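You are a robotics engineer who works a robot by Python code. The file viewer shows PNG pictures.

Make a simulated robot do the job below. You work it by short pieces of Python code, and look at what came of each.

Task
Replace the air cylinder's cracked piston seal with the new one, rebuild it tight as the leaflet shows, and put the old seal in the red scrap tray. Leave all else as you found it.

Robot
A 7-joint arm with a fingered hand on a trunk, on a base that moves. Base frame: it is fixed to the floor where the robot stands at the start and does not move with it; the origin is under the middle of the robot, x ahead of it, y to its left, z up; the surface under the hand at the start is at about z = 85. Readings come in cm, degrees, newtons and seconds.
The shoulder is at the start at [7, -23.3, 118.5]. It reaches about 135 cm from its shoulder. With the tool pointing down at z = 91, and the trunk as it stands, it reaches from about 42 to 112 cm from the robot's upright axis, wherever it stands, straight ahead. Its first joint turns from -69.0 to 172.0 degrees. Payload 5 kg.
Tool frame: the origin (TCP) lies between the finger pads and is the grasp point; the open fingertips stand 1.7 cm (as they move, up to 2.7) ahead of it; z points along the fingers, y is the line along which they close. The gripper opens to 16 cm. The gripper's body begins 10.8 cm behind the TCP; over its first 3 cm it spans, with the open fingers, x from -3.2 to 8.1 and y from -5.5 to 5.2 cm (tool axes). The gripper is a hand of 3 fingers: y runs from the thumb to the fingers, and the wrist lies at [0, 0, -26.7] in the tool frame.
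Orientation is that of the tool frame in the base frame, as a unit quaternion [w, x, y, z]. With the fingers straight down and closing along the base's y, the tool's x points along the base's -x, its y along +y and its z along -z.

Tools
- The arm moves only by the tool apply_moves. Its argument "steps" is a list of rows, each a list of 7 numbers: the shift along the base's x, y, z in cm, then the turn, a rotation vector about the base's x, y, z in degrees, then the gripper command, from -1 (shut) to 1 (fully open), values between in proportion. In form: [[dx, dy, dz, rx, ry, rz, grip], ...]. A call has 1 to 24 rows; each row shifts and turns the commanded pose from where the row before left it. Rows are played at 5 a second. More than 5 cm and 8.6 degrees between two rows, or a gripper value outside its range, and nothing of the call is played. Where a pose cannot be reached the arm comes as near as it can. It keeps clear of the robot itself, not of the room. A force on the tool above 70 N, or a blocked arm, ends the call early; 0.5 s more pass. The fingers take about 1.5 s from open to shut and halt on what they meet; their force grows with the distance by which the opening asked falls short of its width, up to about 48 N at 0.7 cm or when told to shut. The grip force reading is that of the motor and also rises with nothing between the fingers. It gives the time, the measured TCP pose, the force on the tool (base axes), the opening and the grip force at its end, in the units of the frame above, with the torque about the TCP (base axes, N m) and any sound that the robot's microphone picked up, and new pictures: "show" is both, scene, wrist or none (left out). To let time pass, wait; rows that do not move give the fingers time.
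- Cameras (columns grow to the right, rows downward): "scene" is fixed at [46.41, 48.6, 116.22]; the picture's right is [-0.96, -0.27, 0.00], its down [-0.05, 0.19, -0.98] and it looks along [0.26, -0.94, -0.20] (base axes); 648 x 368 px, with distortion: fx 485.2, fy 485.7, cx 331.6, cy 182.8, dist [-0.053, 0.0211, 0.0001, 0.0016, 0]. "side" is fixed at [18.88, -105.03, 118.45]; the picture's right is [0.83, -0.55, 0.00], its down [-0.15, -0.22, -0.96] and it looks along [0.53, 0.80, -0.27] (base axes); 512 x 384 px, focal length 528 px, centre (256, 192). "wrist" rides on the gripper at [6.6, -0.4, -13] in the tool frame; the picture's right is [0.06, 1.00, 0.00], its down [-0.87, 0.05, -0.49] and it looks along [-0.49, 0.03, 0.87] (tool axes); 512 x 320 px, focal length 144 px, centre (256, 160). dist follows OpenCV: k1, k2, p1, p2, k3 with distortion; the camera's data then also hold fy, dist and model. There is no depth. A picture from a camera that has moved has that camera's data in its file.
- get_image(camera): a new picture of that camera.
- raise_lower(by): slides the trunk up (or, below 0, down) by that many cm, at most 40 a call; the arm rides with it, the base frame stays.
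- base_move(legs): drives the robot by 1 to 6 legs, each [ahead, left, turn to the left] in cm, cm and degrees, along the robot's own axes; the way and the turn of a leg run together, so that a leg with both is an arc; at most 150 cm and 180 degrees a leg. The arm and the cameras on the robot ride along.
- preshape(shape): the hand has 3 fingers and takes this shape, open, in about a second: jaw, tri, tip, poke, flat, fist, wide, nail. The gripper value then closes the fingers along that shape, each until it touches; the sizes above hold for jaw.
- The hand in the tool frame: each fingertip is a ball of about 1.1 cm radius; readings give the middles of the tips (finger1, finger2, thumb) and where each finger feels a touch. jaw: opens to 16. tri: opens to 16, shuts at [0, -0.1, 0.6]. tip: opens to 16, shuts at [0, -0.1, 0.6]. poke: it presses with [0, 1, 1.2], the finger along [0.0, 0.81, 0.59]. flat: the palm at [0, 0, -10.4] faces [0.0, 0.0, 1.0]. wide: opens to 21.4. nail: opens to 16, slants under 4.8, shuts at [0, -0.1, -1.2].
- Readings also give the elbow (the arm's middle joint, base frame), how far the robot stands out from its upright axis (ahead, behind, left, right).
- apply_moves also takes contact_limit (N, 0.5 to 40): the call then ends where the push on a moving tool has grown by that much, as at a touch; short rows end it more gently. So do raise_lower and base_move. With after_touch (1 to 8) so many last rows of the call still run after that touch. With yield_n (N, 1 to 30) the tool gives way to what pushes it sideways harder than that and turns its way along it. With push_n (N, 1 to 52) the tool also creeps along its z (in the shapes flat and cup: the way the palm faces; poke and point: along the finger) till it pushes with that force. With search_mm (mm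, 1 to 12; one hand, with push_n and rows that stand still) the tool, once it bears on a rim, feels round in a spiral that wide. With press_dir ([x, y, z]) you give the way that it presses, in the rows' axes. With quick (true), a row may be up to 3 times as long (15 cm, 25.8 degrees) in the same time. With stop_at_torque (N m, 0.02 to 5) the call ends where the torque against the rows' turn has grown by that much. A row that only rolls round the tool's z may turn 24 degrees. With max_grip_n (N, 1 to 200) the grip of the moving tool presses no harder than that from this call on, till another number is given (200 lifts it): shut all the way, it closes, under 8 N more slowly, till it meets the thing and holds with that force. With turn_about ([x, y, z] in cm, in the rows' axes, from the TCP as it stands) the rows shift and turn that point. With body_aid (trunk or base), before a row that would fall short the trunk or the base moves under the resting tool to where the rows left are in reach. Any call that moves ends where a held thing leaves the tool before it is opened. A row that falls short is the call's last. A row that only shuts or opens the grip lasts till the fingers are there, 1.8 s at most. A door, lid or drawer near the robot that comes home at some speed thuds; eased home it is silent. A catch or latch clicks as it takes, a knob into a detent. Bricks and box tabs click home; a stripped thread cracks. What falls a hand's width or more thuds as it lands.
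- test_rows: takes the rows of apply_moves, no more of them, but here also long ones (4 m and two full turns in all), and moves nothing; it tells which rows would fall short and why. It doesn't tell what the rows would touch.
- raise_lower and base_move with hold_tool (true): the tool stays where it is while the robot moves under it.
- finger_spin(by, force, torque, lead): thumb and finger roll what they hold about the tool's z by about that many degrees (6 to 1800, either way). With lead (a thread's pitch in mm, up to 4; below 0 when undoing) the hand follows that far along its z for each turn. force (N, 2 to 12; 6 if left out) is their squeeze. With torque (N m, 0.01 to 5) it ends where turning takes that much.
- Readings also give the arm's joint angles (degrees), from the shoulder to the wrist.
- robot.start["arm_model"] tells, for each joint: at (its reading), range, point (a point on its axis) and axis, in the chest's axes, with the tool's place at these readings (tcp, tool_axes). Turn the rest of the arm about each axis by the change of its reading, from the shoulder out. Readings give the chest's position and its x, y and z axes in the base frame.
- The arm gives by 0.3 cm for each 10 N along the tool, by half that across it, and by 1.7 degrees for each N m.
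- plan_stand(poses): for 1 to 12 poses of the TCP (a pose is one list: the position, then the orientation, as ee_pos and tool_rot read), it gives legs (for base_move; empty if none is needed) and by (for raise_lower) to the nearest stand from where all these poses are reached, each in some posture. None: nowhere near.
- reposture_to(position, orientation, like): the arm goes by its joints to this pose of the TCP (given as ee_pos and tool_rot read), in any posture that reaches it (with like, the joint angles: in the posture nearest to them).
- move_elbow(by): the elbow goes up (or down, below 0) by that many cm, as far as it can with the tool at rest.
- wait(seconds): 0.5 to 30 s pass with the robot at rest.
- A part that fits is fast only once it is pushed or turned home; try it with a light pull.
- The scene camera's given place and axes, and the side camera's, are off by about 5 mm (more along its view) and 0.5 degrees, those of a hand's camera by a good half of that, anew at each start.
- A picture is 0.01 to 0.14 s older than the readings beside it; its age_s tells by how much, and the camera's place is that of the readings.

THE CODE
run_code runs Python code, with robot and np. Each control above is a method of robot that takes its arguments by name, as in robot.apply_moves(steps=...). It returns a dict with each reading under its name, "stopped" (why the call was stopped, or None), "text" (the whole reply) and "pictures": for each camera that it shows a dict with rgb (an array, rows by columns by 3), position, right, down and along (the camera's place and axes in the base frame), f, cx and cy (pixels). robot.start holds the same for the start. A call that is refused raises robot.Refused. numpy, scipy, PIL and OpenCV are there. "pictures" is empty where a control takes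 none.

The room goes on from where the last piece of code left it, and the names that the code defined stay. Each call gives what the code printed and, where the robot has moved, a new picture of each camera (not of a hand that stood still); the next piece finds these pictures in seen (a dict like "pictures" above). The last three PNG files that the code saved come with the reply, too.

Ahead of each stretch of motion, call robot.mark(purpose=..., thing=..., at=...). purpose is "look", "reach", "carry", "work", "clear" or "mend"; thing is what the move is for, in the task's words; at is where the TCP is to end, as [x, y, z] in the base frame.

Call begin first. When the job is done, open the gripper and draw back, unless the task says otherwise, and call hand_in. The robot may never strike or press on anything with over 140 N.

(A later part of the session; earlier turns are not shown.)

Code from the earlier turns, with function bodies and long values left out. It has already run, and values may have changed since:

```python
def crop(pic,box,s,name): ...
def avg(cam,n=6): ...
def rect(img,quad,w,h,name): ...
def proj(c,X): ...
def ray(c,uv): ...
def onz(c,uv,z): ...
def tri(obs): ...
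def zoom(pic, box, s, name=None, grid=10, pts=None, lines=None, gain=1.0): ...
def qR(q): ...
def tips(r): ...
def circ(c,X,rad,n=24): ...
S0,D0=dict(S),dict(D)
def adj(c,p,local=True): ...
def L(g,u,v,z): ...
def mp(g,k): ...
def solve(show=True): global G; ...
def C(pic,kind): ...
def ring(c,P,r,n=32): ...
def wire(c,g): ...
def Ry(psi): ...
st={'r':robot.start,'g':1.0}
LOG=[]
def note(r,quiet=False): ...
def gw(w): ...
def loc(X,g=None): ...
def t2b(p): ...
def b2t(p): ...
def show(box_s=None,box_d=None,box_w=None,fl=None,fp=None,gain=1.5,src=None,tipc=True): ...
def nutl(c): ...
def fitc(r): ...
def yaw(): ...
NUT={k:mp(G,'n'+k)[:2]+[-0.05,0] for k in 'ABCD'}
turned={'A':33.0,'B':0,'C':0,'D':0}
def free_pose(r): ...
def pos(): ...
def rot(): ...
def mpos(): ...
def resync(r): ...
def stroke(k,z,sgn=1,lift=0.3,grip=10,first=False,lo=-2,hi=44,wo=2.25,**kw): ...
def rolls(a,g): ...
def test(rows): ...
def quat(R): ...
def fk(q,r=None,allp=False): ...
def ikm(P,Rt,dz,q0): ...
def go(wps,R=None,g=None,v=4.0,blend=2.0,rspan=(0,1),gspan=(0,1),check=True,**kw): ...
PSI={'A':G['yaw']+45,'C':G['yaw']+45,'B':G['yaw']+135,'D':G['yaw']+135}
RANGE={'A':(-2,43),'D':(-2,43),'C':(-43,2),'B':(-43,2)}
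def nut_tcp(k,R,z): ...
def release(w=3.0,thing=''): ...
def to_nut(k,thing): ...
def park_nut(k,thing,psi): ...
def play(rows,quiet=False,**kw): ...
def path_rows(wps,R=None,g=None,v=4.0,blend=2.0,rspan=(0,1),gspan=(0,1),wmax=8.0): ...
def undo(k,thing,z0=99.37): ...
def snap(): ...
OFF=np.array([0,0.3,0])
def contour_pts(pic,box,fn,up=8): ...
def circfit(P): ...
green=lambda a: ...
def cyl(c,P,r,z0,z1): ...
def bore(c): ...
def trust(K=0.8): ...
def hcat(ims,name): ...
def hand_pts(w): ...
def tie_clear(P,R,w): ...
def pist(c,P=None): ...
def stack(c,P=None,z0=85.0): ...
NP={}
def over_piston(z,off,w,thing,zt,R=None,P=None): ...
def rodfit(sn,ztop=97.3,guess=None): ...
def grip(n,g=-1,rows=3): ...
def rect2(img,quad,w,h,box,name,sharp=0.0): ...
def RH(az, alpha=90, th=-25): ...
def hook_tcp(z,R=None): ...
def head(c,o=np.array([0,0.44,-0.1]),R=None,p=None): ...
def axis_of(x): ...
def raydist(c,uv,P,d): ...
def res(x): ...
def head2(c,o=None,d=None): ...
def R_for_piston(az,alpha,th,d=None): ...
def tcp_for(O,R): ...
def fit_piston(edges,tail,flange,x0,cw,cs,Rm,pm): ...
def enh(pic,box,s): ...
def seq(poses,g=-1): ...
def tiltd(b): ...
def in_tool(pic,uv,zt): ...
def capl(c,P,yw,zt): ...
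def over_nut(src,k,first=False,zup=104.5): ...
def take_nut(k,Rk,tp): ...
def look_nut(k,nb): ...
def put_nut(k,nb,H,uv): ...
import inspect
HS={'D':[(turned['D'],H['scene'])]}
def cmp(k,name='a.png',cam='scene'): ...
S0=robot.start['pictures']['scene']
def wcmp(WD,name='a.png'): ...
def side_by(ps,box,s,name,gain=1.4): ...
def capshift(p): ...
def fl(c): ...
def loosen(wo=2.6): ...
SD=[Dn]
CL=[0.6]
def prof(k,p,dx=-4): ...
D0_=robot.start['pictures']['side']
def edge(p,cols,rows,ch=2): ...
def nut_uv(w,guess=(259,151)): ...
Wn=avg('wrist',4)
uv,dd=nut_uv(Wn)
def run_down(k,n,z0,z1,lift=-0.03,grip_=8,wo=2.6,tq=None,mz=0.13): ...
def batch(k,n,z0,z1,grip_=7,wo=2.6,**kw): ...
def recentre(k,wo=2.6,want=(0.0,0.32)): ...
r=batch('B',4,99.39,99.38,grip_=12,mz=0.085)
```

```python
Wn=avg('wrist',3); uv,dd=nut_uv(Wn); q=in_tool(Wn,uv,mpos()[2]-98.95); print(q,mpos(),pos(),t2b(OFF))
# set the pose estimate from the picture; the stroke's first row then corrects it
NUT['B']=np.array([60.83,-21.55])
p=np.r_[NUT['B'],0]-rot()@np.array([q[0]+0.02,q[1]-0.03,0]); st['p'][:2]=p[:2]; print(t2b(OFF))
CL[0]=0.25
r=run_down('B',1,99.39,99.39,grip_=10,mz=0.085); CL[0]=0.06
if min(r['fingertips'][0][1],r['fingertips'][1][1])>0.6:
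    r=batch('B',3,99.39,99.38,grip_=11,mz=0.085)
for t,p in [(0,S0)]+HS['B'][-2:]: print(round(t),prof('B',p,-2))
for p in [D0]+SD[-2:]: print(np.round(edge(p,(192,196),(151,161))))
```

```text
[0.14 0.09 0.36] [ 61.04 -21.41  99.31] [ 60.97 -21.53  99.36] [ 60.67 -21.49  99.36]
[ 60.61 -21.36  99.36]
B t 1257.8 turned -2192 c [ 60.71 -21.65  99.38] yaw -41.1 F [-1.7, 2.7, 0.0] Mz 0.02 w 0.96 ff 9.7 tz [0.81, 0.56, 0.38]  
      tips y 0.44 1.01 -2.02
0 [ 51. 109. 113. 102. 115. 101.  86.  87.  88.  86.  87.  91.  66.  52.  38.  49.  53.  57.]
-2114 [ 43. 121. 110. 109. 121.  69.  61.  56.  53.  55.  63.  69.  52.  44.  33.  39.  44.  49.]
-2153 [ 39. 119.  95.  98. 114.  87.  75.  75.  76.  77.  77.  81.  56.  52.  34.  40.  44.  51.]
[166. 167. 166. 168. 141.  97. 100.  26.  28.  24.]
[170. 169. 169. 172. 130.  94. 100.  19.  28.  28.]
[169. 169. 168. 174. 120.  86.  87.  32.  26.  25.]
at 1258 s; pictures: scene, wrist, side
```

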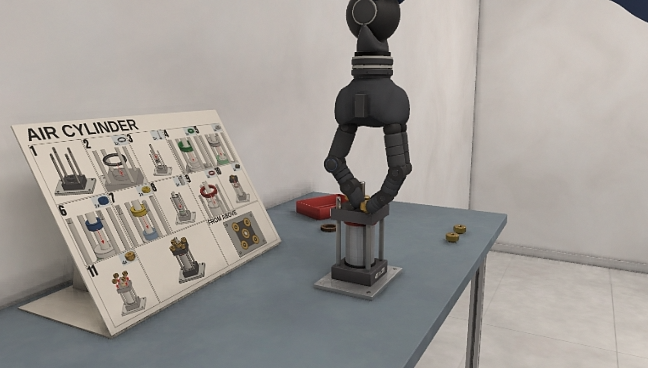

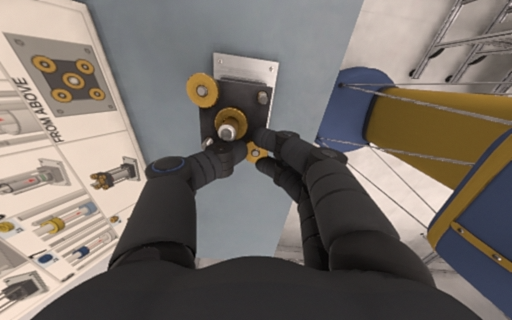

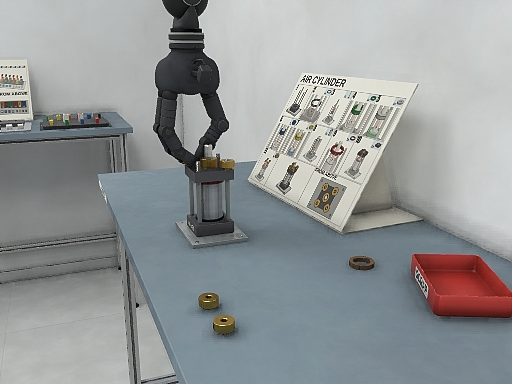

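```python
for l in LOG[-34:]:
    R=qR(l['tool_rot']); q=R.T@(np.r_[60.81,-21.55,0]-np.r_[l['ee_pos'][:2],0]); F=R.T@np.array(l['force'])
    print(l['time'],l['ee_pos'],'nut in tool',np.round(q[:2],2),'Ft',np.round(F,1),'Mz',l['torque'][2],'tips',[f[1] for f in l['fingertips']],l['joint angles'])
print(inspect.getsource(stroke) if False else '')
zoom(seen['wrist'],(216,105,300,185),11,'c.png',gain=1.3)
```

```text
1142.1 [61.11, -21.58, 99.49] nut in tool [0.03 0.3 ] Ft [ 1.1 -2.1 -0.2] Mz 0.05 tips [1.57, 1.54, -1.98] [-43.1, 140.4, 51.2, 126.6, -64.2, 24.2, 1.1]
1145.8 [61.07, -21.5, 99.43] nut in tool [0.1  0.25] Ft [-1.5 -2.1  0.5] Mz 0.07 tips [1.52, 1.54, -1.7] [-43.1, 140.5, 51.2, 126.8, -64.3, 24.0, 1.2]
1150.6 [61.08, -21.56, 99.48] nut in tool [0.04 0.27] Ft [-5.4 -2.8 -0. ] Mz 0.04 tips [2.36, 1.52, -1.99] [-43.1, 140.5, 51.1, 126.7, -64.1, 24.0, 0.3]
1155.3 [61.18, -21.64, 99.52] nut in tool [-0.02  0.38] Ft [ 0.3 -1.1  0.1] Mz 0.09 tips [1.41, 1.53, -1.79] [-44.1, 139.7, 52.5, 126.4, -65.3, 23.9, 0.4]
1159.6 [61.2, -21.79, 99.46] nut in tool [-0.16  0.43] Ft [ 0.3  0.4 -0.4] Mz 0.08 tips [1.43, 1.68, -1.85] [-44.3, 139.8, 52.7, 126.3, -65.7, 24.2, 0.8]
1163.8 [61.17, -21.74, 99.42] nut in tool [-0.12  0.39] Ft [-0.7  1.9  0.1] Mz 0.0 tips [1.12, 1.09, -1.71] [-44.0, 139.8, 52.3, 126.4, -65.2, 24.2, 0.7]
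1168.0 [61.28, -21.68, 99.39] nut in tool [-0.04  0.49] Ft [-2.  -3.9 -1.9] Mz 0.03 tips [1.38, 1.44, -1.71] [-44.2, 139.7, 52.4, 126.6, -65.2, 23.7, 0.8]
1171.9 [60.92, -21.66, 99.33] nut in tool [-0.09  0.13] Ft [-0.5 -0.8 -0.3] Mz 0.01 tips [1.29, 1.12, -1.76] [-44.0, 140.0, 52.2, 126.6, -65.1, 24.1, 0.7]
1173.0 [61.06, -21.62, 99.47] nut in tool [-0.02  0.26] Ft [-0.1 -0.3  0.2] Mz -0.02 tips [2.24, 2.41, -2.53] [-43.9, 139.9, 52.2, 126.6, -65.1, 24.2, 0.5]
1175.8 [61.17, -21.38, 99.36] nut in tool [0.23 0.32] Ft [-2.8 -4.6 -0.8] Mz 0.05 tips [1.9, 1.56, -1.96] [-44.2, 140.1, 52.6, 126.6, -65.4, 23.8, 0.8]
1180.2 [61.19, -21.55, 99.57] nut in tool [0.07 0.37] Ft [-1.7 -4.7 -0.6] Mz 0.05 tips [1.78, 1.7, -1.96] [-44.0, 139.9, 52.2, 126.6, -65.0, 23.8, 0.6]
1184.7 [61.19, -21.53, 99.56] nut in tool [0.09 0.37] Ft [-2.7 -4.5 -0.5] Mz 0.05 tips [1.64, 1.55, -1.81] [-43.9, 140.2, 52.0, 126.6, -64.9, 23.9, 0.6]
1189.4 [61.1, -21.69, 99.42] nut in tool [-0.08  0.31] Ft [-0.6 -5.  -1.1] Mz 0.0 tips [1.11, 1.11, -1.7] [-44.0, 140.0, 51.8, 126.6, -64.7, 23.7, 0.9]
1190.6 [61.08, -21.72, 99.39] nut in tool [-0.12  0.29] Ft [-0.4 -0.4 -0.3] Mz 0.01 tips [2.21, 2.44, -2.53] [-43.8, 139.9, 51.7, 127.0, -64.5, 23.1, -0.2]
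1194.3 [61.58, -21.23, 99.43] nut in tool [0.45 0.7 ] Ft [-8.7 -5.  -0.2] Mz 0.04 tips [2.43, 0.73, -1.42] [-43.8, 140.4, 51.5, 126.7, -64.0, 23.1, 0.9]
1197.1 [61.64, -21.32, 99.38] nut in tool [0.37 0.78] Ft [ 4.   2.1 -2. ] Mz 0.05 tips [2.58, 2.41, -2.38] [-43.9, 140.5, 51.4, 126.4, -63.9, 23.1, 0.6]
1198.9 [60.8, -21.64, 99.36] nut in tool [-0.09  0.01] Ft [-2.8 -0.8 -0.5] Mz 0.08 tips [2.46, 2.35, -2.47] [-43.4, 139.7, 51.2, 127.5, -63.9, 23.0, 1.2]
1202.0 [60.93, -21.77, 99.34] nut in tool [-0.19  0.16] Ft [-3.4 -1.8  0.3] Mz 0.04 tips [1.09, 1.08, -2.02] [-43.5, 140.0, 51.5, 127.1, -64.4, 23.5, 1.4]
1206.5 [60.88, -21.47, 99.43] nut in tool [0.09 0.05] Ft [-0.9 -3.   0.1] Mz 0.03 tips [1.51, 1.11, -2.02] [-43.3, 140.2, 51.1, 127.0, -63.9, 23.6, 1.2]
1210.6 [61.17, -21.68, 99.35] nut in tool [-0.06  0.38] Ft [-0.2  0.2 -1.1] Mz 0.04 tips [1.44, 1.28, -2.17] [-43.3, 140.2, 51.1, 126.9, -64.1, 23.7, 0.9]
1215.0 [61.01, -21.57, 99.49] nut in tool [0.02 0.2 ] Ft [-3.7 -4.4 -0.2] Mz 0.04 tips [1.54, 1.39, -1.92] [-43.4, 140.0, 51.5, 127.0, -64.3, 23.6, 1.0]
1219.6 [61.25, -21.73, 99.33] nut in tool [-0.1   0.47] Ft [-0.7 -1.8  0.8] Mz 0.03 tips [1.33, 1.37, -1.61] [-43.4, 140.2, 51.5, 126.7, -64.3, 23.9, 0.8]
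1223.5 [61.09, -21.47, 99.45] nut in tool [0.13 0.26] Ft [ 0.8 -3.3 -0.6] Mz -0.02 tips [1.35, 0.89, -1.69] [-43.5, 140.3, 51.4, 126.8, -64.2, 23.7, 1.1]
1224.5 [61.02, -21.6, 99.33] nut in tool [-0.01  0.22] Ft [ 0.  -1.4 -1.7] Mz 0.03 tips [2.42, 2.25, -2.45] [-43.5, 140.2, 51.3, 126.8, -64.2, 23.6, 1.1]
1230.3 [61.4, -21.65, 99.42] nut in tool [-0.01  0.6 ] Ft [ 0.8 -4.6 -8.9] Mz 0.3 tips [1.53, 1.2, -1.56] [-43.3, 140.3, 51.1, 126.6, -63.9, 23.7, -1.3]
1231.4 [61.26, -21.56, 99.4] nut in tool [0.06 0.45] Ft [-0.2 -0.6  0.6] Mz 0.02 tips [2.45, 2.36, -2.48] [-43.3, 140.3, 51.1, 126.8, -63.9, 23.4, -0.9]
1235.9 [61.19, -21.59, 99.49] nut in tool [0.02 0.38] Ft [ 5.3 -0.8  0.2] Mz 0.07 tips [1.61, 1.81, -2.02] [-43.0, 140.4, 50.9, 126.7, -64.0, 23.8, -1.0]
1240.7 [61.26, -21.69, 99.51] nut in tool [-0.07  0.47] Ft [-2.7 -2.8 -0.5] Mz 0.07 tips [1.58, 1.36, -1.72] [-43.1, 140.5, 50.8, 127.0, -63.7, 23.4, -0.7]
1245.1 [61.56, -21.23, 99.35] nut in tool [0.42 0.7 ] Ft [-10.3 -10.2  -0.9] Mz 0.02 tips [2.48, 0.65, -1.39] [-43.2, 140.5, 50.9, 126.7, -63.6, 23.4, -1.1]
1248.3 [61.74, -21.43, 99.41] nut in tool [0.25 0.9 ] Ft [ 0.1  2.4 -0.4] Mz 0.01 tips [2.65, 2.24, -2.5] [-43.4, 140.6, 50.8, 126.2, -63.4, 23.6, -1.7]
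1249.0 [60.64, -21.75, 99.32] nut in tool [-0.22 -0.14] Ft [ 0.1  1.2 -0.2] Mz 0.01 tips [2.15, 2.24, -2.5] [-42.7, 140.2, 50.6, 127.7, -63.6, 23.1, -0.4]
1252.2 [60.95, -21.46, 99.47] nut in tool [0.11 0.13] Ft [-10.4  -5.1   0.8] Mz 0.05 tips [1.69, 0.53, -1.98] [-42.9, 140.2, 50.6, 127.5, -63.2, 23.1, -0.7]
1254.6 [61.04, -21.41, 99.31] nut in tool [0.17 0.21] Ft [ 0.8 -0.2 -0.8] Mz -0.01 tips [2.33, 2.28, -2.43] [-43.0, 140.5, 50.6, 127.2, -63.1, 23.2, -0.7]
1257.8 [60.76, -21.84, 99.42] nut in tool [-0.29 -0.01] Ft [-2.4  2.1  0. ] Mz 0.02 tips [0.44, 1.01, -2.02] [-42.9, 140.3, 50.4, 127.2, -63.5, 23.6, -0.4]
at 1258 s; pictures: c.png
```

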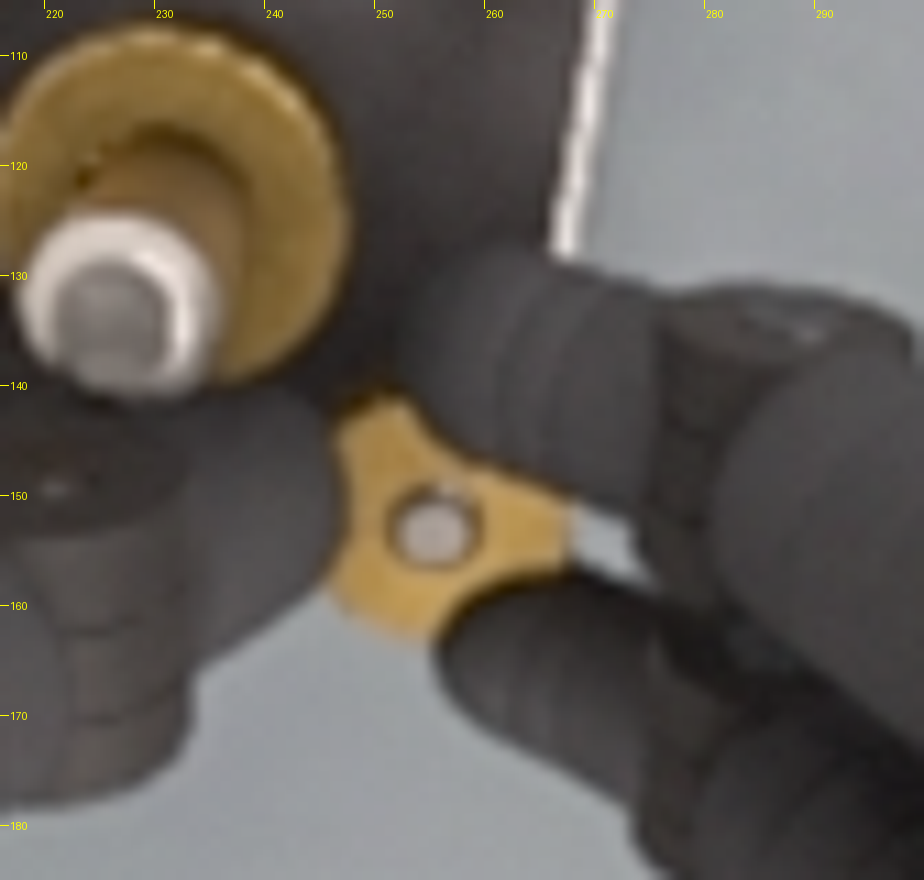

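```python
src=inspect.getsource(run_down).replace("if ok: trust(0.3)","pass")
exec(src)
r=loosen()
CL[0]=0.0
r=play([[0.14,0.26,0,0,0,0,gw(2.6)]],quiet=True); print(r['ee_pos'],r['force'])
r=batch('B',4,99.39,99.38,grip_=10,mz=0.085)
for l in LOG[-7:]:
    R=qR(l['tool_rot']); q=R.T@(np.r_[60.81,-21.55,0]-np.r_[l['ee_pos'][:2],0]); print(l['time'],np.round(q[:2],2))
for t,p in [(0,S0)]+HS['B'][-2:]: print(round(t),prof('B',p,-2))
for p in [D0]+SD[-2:]: print(np.round(edge(p,(192,196),(151,161))))
```

```text
[61.07, -21.66, 99.4] [0.6, -1.2, 1.1]
B t 1263.0 turned -2231 c [ 60.81 -21.5   99.35] yaw -41.0 F [3.3, 4.5, 0.6] Mz 0.03 w 1.41 ff 10.1 tz [0.54, 0.56, 0.41]  
      tips y 2.08 0.66 -1.69
B t 1267.5 turned -2270 c [ 60.85 -21.5   99.36] yaw -41.1 F [7.4, 5.5, 0.3] Mz 0.04 w 1.51 ff 10.1 tz [None, 0.51, 0.35]  
      tips y 2.23 1.03 -1.67
B t 1272.0 turned -2309 c [ 60.86 -21.5   99.38] yaw -41.1 F [1.1, 2.9, -0.4] Mz 0.05 w 1.61 ff 10.0 tz [0.6, 0.56, 0.33]  
      tips y 1.85 1.53 -2.01
B t 1275.8 turned -2348 c [ 60.8  -21.49  99.35] yaw -41.1 F [2.6, 2.0, 0.2] Mz 0.01 w 0.88 ff 10.3 tz [0.6, 0.57, 0.28]  
      tips y 1.03 0.84 -1.85
nut in tool [257.09 149.89] [23.2 25.2] [0.04 0.12 0.44]
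1259.1 [-0.31  0.03]
1259.7 [-0.07  0.27]
1263.0 [0.2  0.49]
1267.5 [0.19 0.52]
1272.0 [0.11 0.39]
1275.8 [0.08 0.13]
1277.2 [-0.09  0.3 ]
0 [ 51. 109. 113. 102. 115. 101.  86.  87.  88.  86.  87.  91.  66.  52.  38.  49.  53.  57.]
-2153 [ 39. 119.  95.  98. 114.  87.  75.  75.  76.  77.  77.  81.  56.  52.  34.  40.  44.  51.]
-2348 [ 39. 110.  90.  92. 106.  89.  77.  79.  79.  78.  78.  82.  55.  47.  32.  42.  47.  52.]
[166. 167. 166. 168. 141.  97. 100.  26.  28.  24.]
[169. 169. 168. 174. 120.  86.  87.  32.  26.  25.]
[169. 168. 168. 171. 134.  86.  91.  19.  20.  22.]
at 1277 s; pictures: scene, wrist, side, a.png, b.png
```

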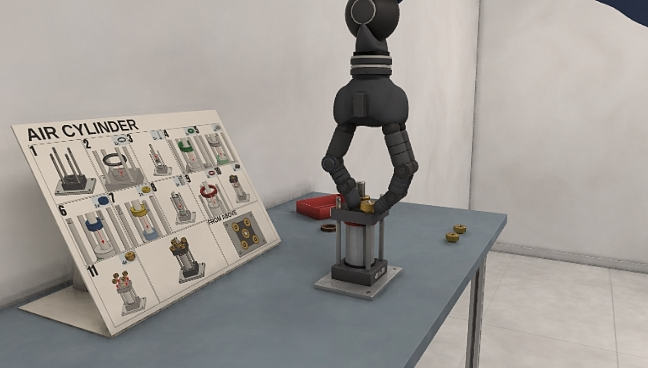

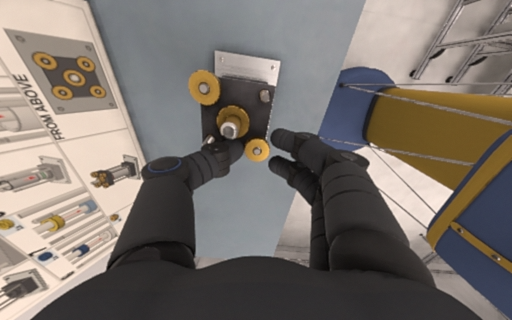

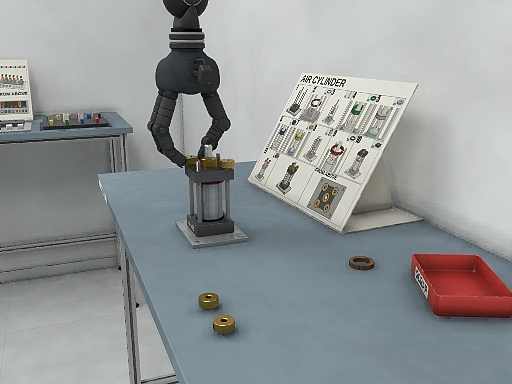

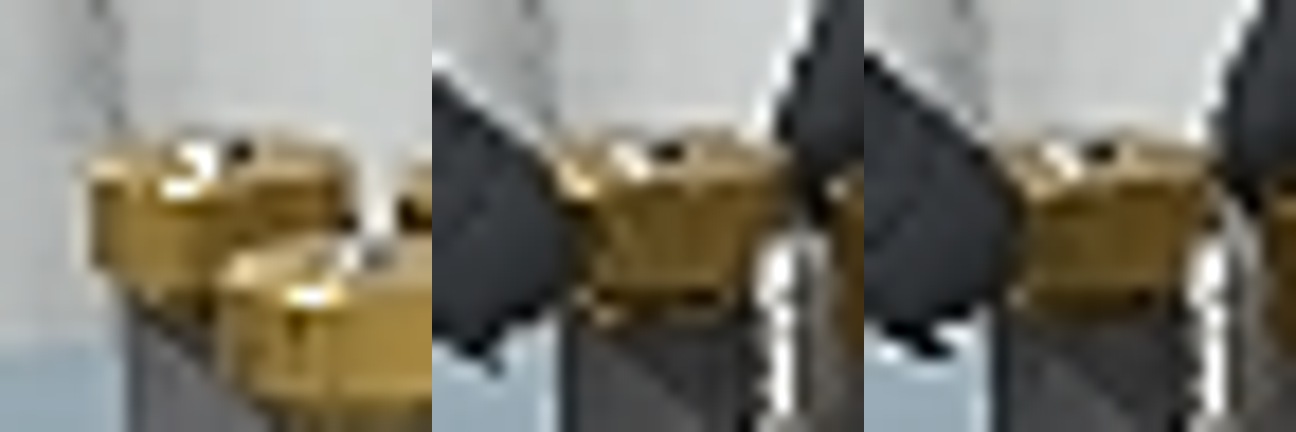

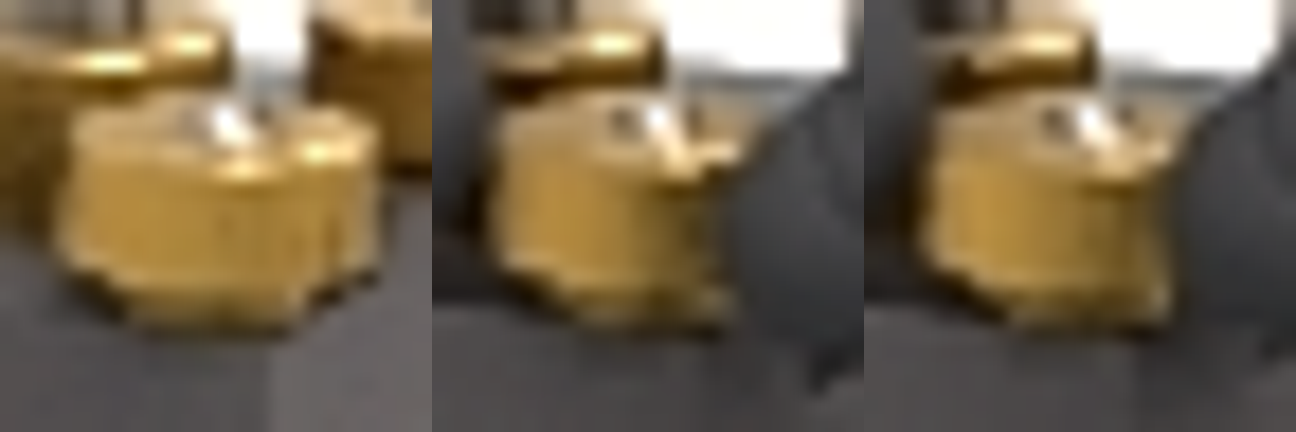

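```python
def feel(k,grip_=11,wo=2.6,tq=0.1,z=99.39,back=None):
    lo,hi=RANGE[k]; g=gw(wo); a=(PSI[k]+hi if back is None else yaw()+back)-yaw(); a1=7
    rows=[[0,0,z-pos()[2],0,0,a1,g]]+rolls(a-2*a1,g)+[[0,0,0,0,0,a1,g],[0,0,0,0,0,0,g],[0,0,0,0,0,0,-1],[0,0,0,0,0,0,-1]]
    r=play(rows,quiet=True,turn_about=list(rot()@OFF),max_grip_n=grip_)
    print('gripped',r['force'],r['torque'],r['finger_force'],r['fingertips'],r.get('touch'))
    for j in range(4):
        left=yaw()-(PSI[k]+lo)
        if left<4: break
        n=int(np.ceil(left/4))
        r=play([[0,0,0,0,0,-left/n,-1]]*n,quiet=True,turn_about=list(rot()@OFF),max_grip_n=grip_,stop_at_torque=tq)
        print('yaw %.1f'%(yaw()-PSI[k]),r['force'],r['torque'],r['finger_force'],r['fingertips'],r.get('touch'),r['stopped'],[l for l in r['text'].split('\n') if 'heard' in l])
        if not r['stopped']: break
    return r
RANGE['B']=(-40,-5)
r=feel('B')
f=r['fingertips']
if min(f[0][1],f[1][1])>0.5: r=loosen()
```

```text
gripped [-3.7, 1.8, 3.2] [0.01, 0.1, 0.22] 1.6 [[1.5, 1.82, 0.71], [-1.51, 1.38, 0.59], [-0.02, -2.32, 0.48]] None
yaw -35.0 [2.2, -3.4, 0.5] [0.01, 0.0, 0.13] 11.2 [[1.52, 1.0, 0.45], [-1.53, 1.03, 0.59], [0.02, -1.81, 0.39]] [[1.19, 0.91, 0.53], [-1.08, 0.72, 0.61], [0.09, -1.14, 0.39]] stopped in row 9: the torque grew by the amount asked; the commanded pose is now the measured one []
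yaw -39.9 [0.6, -0.6, -0.6] [0.01, 0.03, 0.18] 10.9 [[1.52, 1.0, 0.45], [-1.54, 1.14, 0.56], [0.02, -1.81, 0.39]] [[1.07, 0.81, 0.49], [-1.23, 0.79, 0.57], [-0.05, -1.09, 0.35]] None []
at 1284 s; pictures: scene, wrist, side
```

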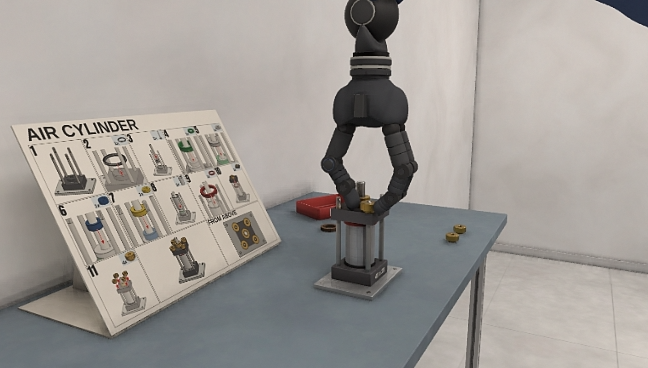

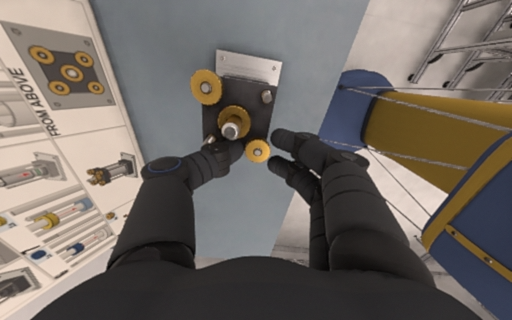

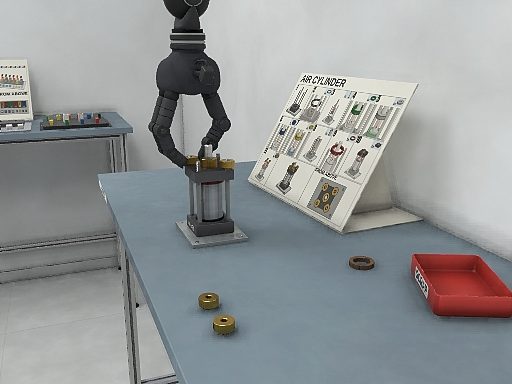

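```python
def hop(k,off,z=99.40,wo=2.9):
    resync(st['r'])
    Rk=Ry(PSI[k]+off); tp=np.r_[NUT[k],z]-Rk@OFF; p=pos()
    robot.mark(purpose='reach',thing='brass nut on tie rod',at=list(tp))
    r=go([[p[0],p[1],105.2],[tp[0],tp[1],105.2],[tp[0],tp[1],101.5]],Rk,gw(wo),v=2.2,blend=1.8,rspan=(.25,.75),gspan=(.3,.6))
    return Rk,tp
Rk,tp=hop('D',27)
r=note(robot.wait(seconds=0.5))
Wn=avg('wrist',3); 
zoom(Wn,(216,105,300,185),11,'c.png',gain=1.3,lines=[ring(C(Wn,'w'),np.r_[NUT['D'],98.92],1.33)])
print(t2b(OFF),mpos(),tp)
print(capshift(avg('scene',6)))
```

```text
t 1289.0 pos [64.92, -27.29, 101.47] ypr [149.6   0.3  -0.1] F [-0.8, -0.1, 0.9] M [0.0, -0.03, 0.0] w 3.04 ff 0.1 STOP: None
    fingertips: [[1.51, 2.52, 0.53], [-1.43, 2.51, 0.63], [0.02, -2.56, 0.34]] | joints allow a turn about the tool's z of: [250.0, -90.0]
t 1289.5 pos [64.92, -27.29, 101.47] ypr [149.6   0.3  -0.1] F [0.4, 0.3, 0.7] M [-0.03, 0.01, 0.0] w 3.04 ff 0.1 STOP: None
    mean force: [0.14, -0.16, -0.1] | fingertips: [[1.51, 2.52, 0.53], [-1.43, 2.51, 0.63], [0.02, -2.56, 0.34]]
[ 64.79 -27.68 101.49] [ 64.92 -27.29 101.47] [ 64.96 -27.51  99.4 ]
([array([0.04, 0.51]), array([ 0.01, -0.01])], array([ 2.,  2.,  2.,  2.,  2.,  2.,  3.,  6.,  9., 11.,  8.,  4.]))
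at 1289 s; pictures: scene, wrist, side, c.png
```

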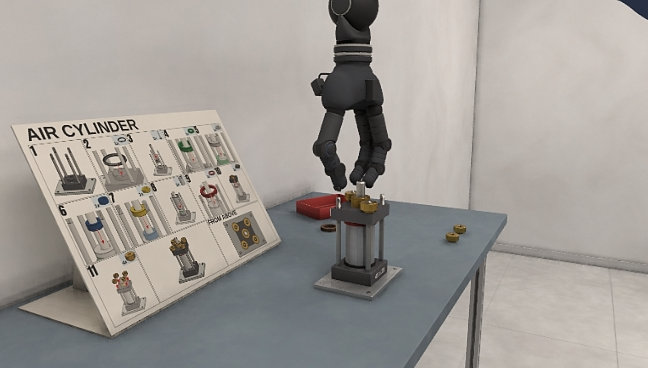

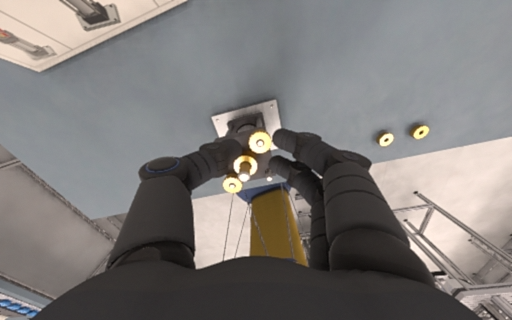

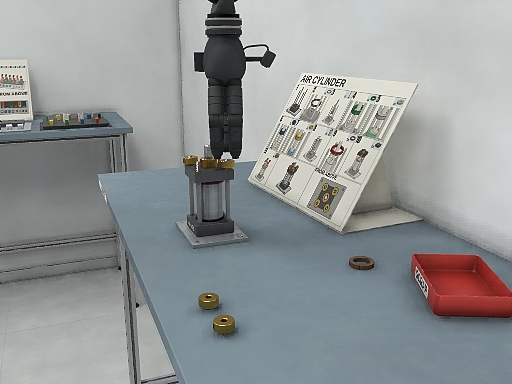

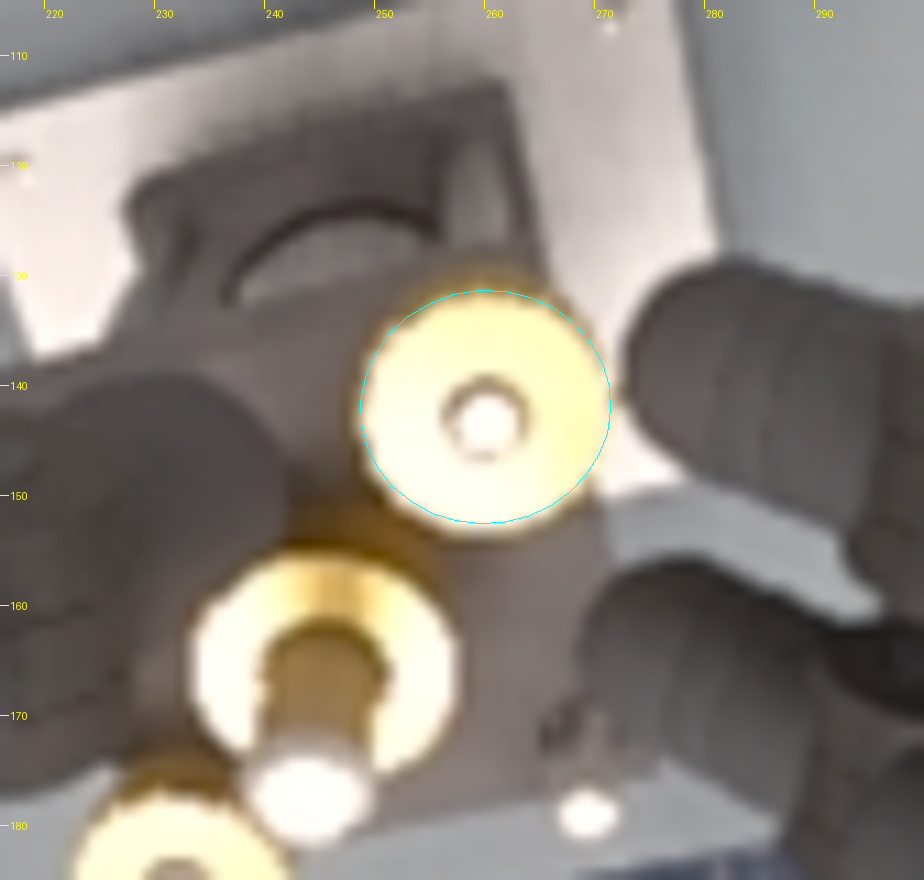

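```python
def snug(k,grip_=10,tq=0.1,goal=0.15,n_max=4):
    lo,hi=RANGE[k]
    robot.mark(purpose='work',thing='brass nut on tie rod',at=list(pos()))
    r=play([[0,0,0,0,0,0,-1]]*3,quiet=True,max_grip_n=grip_)
    print('gripped',r['force'],r['torque'],r['finger_force'],[f[1] for f in r['fingertips']],r.get('touch'))
    for j in range(n_max):
        left=yaw()-(PSI[k]+lo)
        if left<3: break
        n=int(np.ceil(left/4))
        r=play([[0,0,0,0,0,-left/n,-1]]*n,quiet=True,turn_about=list(rot()@OFF),max_grip_n=grip_,stop_at_torque=tq)
        print('yaw %.1f'%(yaw()-PSI[k]),r['force'],r['torque'],r['finger_force'],[f[1] for f in r['fingertips']],r.get('touch'),(r['stopped'] or '')[:40],[l for l in r['text'].split('\n') if 'heard' in l])
        if not r['stopped'] or (r.get('touch') and r['torque'][2]>=goal): break
    return r
trust(0.6)
r=go([tp],Rk,gw(2.9),v=0.7,contact_limit=4)
if not r['stopped']:
    r=snug('D')
    f=r['fingertips']
    if min(f[0][1],f[1][1])>0.5: r=loosen()
```

```text
t 1290.8 pos [64.83, -27.61, 99.53] ypr [149.6   0.3  -0.1] F [-0.5, 0.2, -0.5] M [-0.02, 0.01, 0.03] w 3.04 ff 0.0 STOP: None
    fingertips: [[1.51, 2.52, 0.53], [-1.43, 2.51, 0.63], [0.02, -2.56, 0.34]] | joints allow a turn about the tool's z of: [250.0, -90.0]
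gripped [-0.7, -0.4, -0.4] [0.03, 0.01, 0.01] 10.4 [1.86, 1.64, -1.87] [[1.03, 1.05, 0.59], [-0.82, 1.18, 0.56], [0.07, -1.04, 0.52]]
yaw -3.0 [0.2, -1.5, -0.5] [0.01, 0.0, 0.1] 10.2 [1.72, 1.77, -1.87] [[0.86, 1.2, 0.64], [-1.02, 1.16, 0.59], [-0.13, -1.02, 0.51]]  []
at 1296 s; pictures: scene, wrist, side
```

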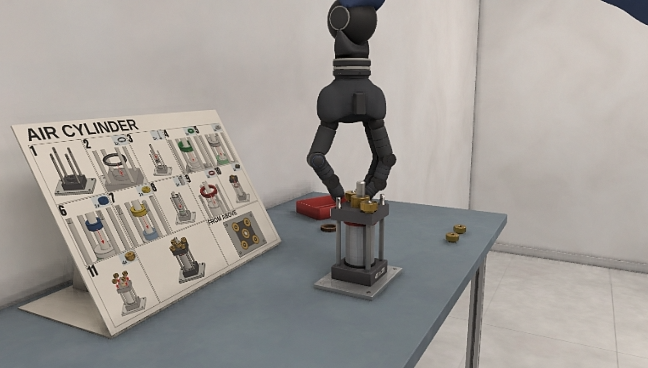

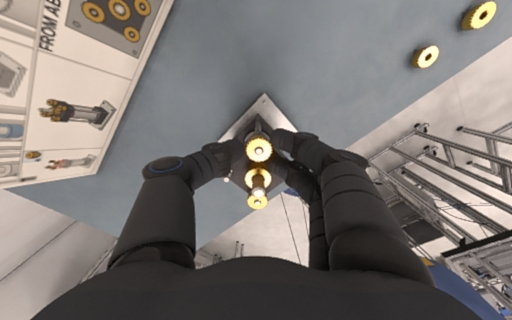

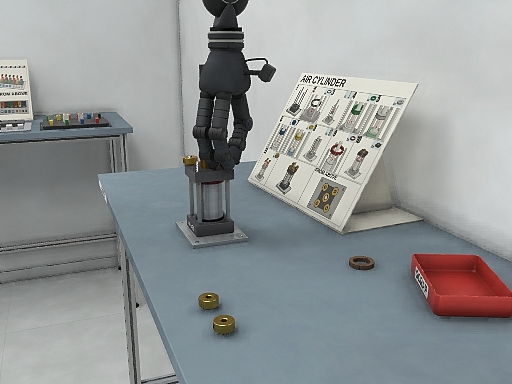

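```python
def back(k,off,wo=3.0,z=None):
    g=gw(wo); a=PSI[k]+off-yaw(); n=int(np.ceil(abs(a)/7))
    rows=[[0,0,0 if z is None else z-pos()[2],0,0,0,g]]+[[0,0,0,0,0,a/n,g]]*n
    return play(rows,quiet=True,turn_about=list(rot()@OFF))
def steps(k,grip_=11,step=10,goal=0.16):
    lo,hi=RANGE[k]
    r=play([[0,0,0,0,0,0,-1]]*3,quiet=True,max_grip_n=grip_)
    print('gripped',r['force'],r['torque'],r['finger_force'],[f[1] for f in r['fingertips']],r.get('touch'))
    while yaw()-(PSI[k]+lo)>3:
        a=min(step,yaw()-(PSI[k]+lo))
        r=play([[0,0,0,0,0,-a/3,-1]]*3,quiet=True,turn_about=list(rot()@OFF),max_grip_n=grip_)
        f=r['fingertips']
        print('yaw %.1f'%(yaw()-PSI[k]),r['force'],r['torque'],r['finger_force'],[x[1] for x in f],r.get('touch'),(r['stopped'] or '')[:40],[l for l in r['text'].split('\n') if 'heard' in l])
        if r['stopped'] or (r.get('touch') and r['torque'][2]>=goal) or min(f[0][1],f[1][1])<0.7: break
    return r
r=back('D',28,z=99.40); print(r['force'],r['ee_pos'])
r=steps('D',12)
f=r['fingertips']
if min(f[0][1],f[1][1])>0.5: r=loosen()
SD.append(avg('side',8))
for p in [D0]+SD[-2:]: print(np.round(edge(p,(229,233),(155,165))))
Sx=avg('scene',8); print(capshift(Sx), np.round(Sx['rgb'][186:199,349:352,2].mean(1)))
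```

```text
[0.4, -0.2, 0.4] [64.84, -27.52, 99.46]
gripped [2.4, -1.3, 0.1] [-0.06, -0.05, 0.01] 8.1 [1.64, 1.68, -1.99] [[0.97, 1.25, 0.69], [-1.02, 1.06, 0.65], [-0.04, -1.1, 0.48]]
yaw 17.9 [1.6, -3.5, -0.7] [-0.01, 0.0, 0.07] 12.1 [1.64, 1.72, -1.89] [[0.93, 1.16, 0.72], [-1.0, 1.1, 0.76], [-0.02, -0.96, 0.52]]  []
yaw 8.0 [2.4, -4.2, -0.1] [-0.05, 0.01, 0.11] 12.0 [1.64, 1.72, -1.89] [[0.86, 1.25, 0.72], [-0.9, 1.17, 0.66], [0.01, -1.02, 0.55]]  []
yaw -2.0 [2.7, 3.1, -0.1] [0.02, -0.03, 0.1] 11.4 [1.59, 1.7, -1.89] [[0.94, 0.96, 0.7], [-0.98, 1.2, 0.64], [0.07, -0.96, 0.51]]  []
[185. 184. 184. 186. 104.  93.  94.  55.  55.  55.]
[188. 186. 186. 190. 100.  86.  83.  52.  51.  50.]
[47. 46. 46. 45. 48. 45. 46. 48. 49. 47.]
([array([0.04, 0.52]), array([-0.01,  0.  ])], array([ 2.,  2.,  2.,  3.,  2.,  2.,  2.,  4.,  8., 11.,  8.,  4.])) [178. 177. 177. 178. 152. 101.  93. 101.   5.  11.  32.  23.  21.]
at 1304 s; pictures: scene, wrist, side
```

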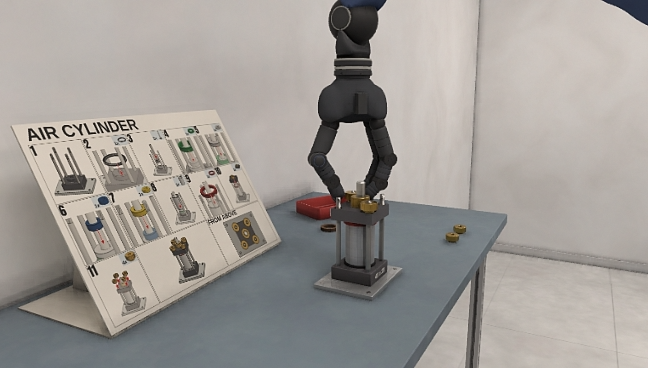

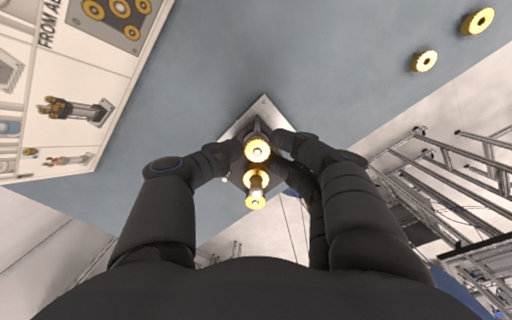

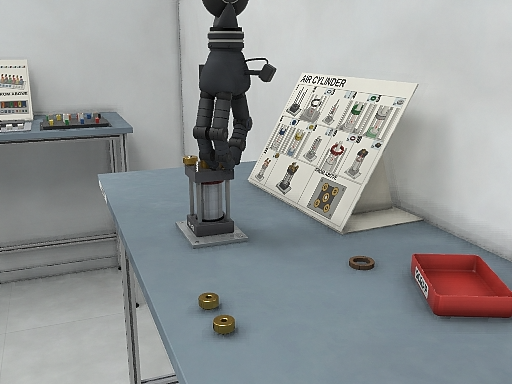

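```python
print([ (l['time'],x) for l in LOG if l['time']>860 for x in l['text'].split('\n') if 'heard' in x or 'crack' in x])
RANGE['A']=(-2,40); RANGE['C']=(-40,0)
resync(st['r'])
Rk,tp=over_nut('B','A')
r=note(robot.wait(seconds=0.5))
Wn=avg('wrist',3); uv,dd=nut_uv(Wn); q=in_tool(Wn,uv,mpos()[2]-86.5); print(uv,dd,q)
zoom(Wn,(216,105,300,185),11,'c.png',gain=1.2,pts=[uv],lines=[ring(C(Wn,'w'),np.r_[NP['B'][:2],86.5],1.33)])
print(tp,pos(),mpos())
```

```text
[]
t 1307.6 pos [49.23, -49.41, 88.87] ypr [51.6  0.1  0.2] F [-0.1, 0.3, -0.7] M [-0.03, -0.04, 0.03] w 2.39 ff 0.0 STOP: None
    fingertips: [[1.43, 2.33, 0.65], [-1.55, 2.41, 0.6], [-0.1, -2.49, 0.57]] | joints allow a turn about the tool's z of: [170.0, -170.0]
t 1308.1 pos [49.2, -49.45, 88.87] ypr [51.7  0.   0.3] F [0.8, 0.2, -0.5] M [0.01, -0.03, 0.04] w 2.39 ff 0.2 STOP: None
    mean force: [-0.35, 0.24, 0.29] | fingertips: [[1.43, 2.33, 0.65], [-1.55, 2.41, 0.6], [-0.1, -2.49, 0.57]]
[257.52 141.66] (19.307945251464844, 21.82128143310547) [0.18 0.11 2.37]
[ 49.24 -49.55  86.88] [ 49.24 -49.54  88.7 ] [ 49.2  -49.45  88.87]
at 1308 s; pictures: scene, wrist, side, c.png
```

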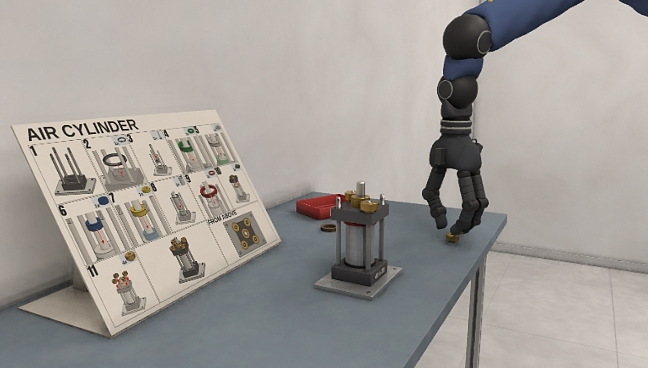

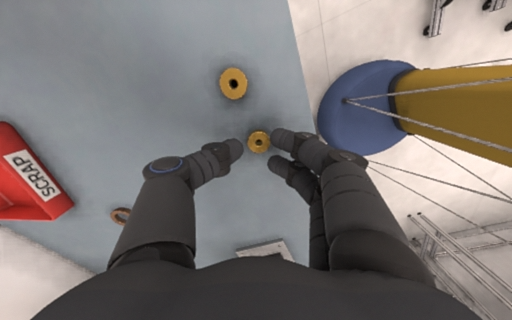

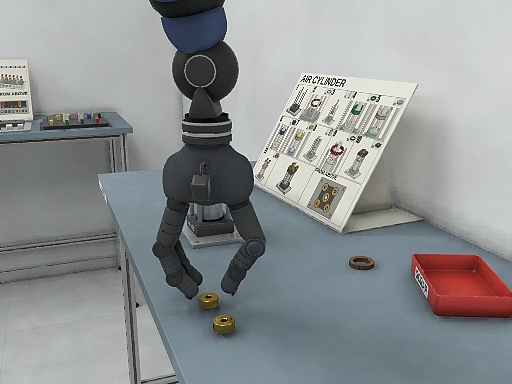

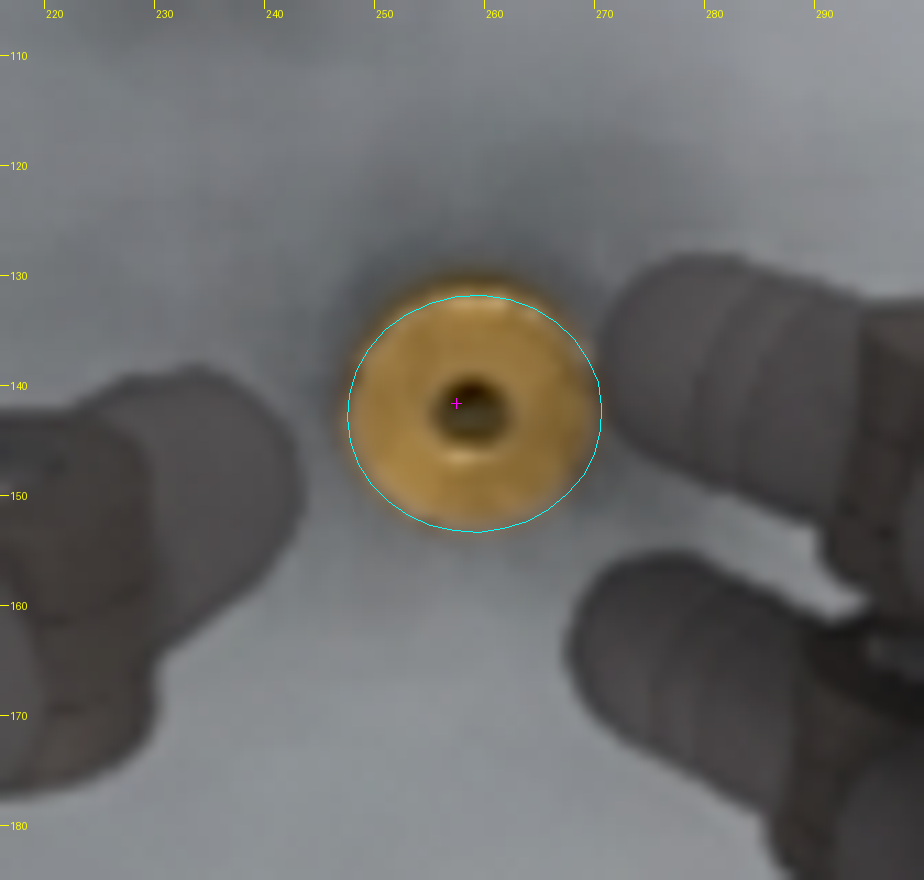

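```python
nb=take_nut('A',Rk,tp)
print('nb',nb)
H=look_nut('A',nb)
```

```text
t 1309.8 pos [49.44, -49.62, 86.93] ypr [51.7  0.1  0.2] F [-0.4, 0.0, 0.1] M [-0.02, 0.01, 0.0] w 2.42 ff 0.1 STOP: stopped in row 5: the force on the tool changed by as much as was asked; the commanded pose now lies on the row's line, as far along as the tool got
    fingertips: [[1.48, 2.41, 0.75], [-1.55, 2.41, 0.6], [-0.1, -2.49, 0.57]] | joints allow a turn about the tool's z of: [170.0, -170.0] | stopped in row 5: the force on the tool changed by as much as was asked; the commanded pose now lies on the row's line, as far along as the tool got
t 1311.0 pos [49.43, -49.58, 86.9] ypr [51.7  0.1  0.2] F [-0.5, -0.3, 0.9] M [-0.01, 0.02, 0.0] w 1.35 ff 6.4 STOP: None
    mean force: [0.08, 0.17, 0.79] | fingertips: [[1.46, 1.82, 0.67], [-1.46, 1.82, 0.59], [-0.04, -1.9, 0.55]] | touch: [[1.12, 1.33, 0.77], [-0.85, 1.24, 0.61], [0.19, -0.95, 0.55]] | joints allow a turn about the tool's z of: [170.0, -170.0]
touch circle: tool [0.18 0.39] r 1.34 base [ 49.02 -49.5   86.27]
t 1314.9 pos [60.02, -26.75, 101.73] ypr [51.7  0.1  0.2] F [-0.2, -0.7, -1.0] M [0.01, 0.01, 0.01] w 1.34 ff 7.9 STOP: None
    fingertips: [[1.46, 1.82, 0.67], [-1.49, 1.75, 0.61], [-0.01, -1.77, 0.46]] | touch: [[1.04, 1.24, 0.57], [-0.75, 1.15, 0.63], [0.1, -0.94, 0.48]] | joints allow a turn about the tool's z of: [150.0, -190.0]
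t 1315.4 pos [60.0, -26.74, 101.74] ypr [51.7  0.1  0.2] F [0.8, 0.8, -0.4] M [0.02, 0.02, -0.02] w 1.34 ff 8.3 STOP: None
    mean force: [-0.06, 0.03, 0.1] | fingertips: [[1.46, 1.82, 0.67], [-1.49, 1.75, 0.61], [-0.01, -1.77, 0.46]] | touch: [[0.94, 1.23, 0.6], [-0.71, 1.16, 0.59], [0.09, -0.92, 0.47]]
nb 1.9000000000000057
at 1315 s; pictures: scene, wrist, side, a.png, b.png, c.png
```

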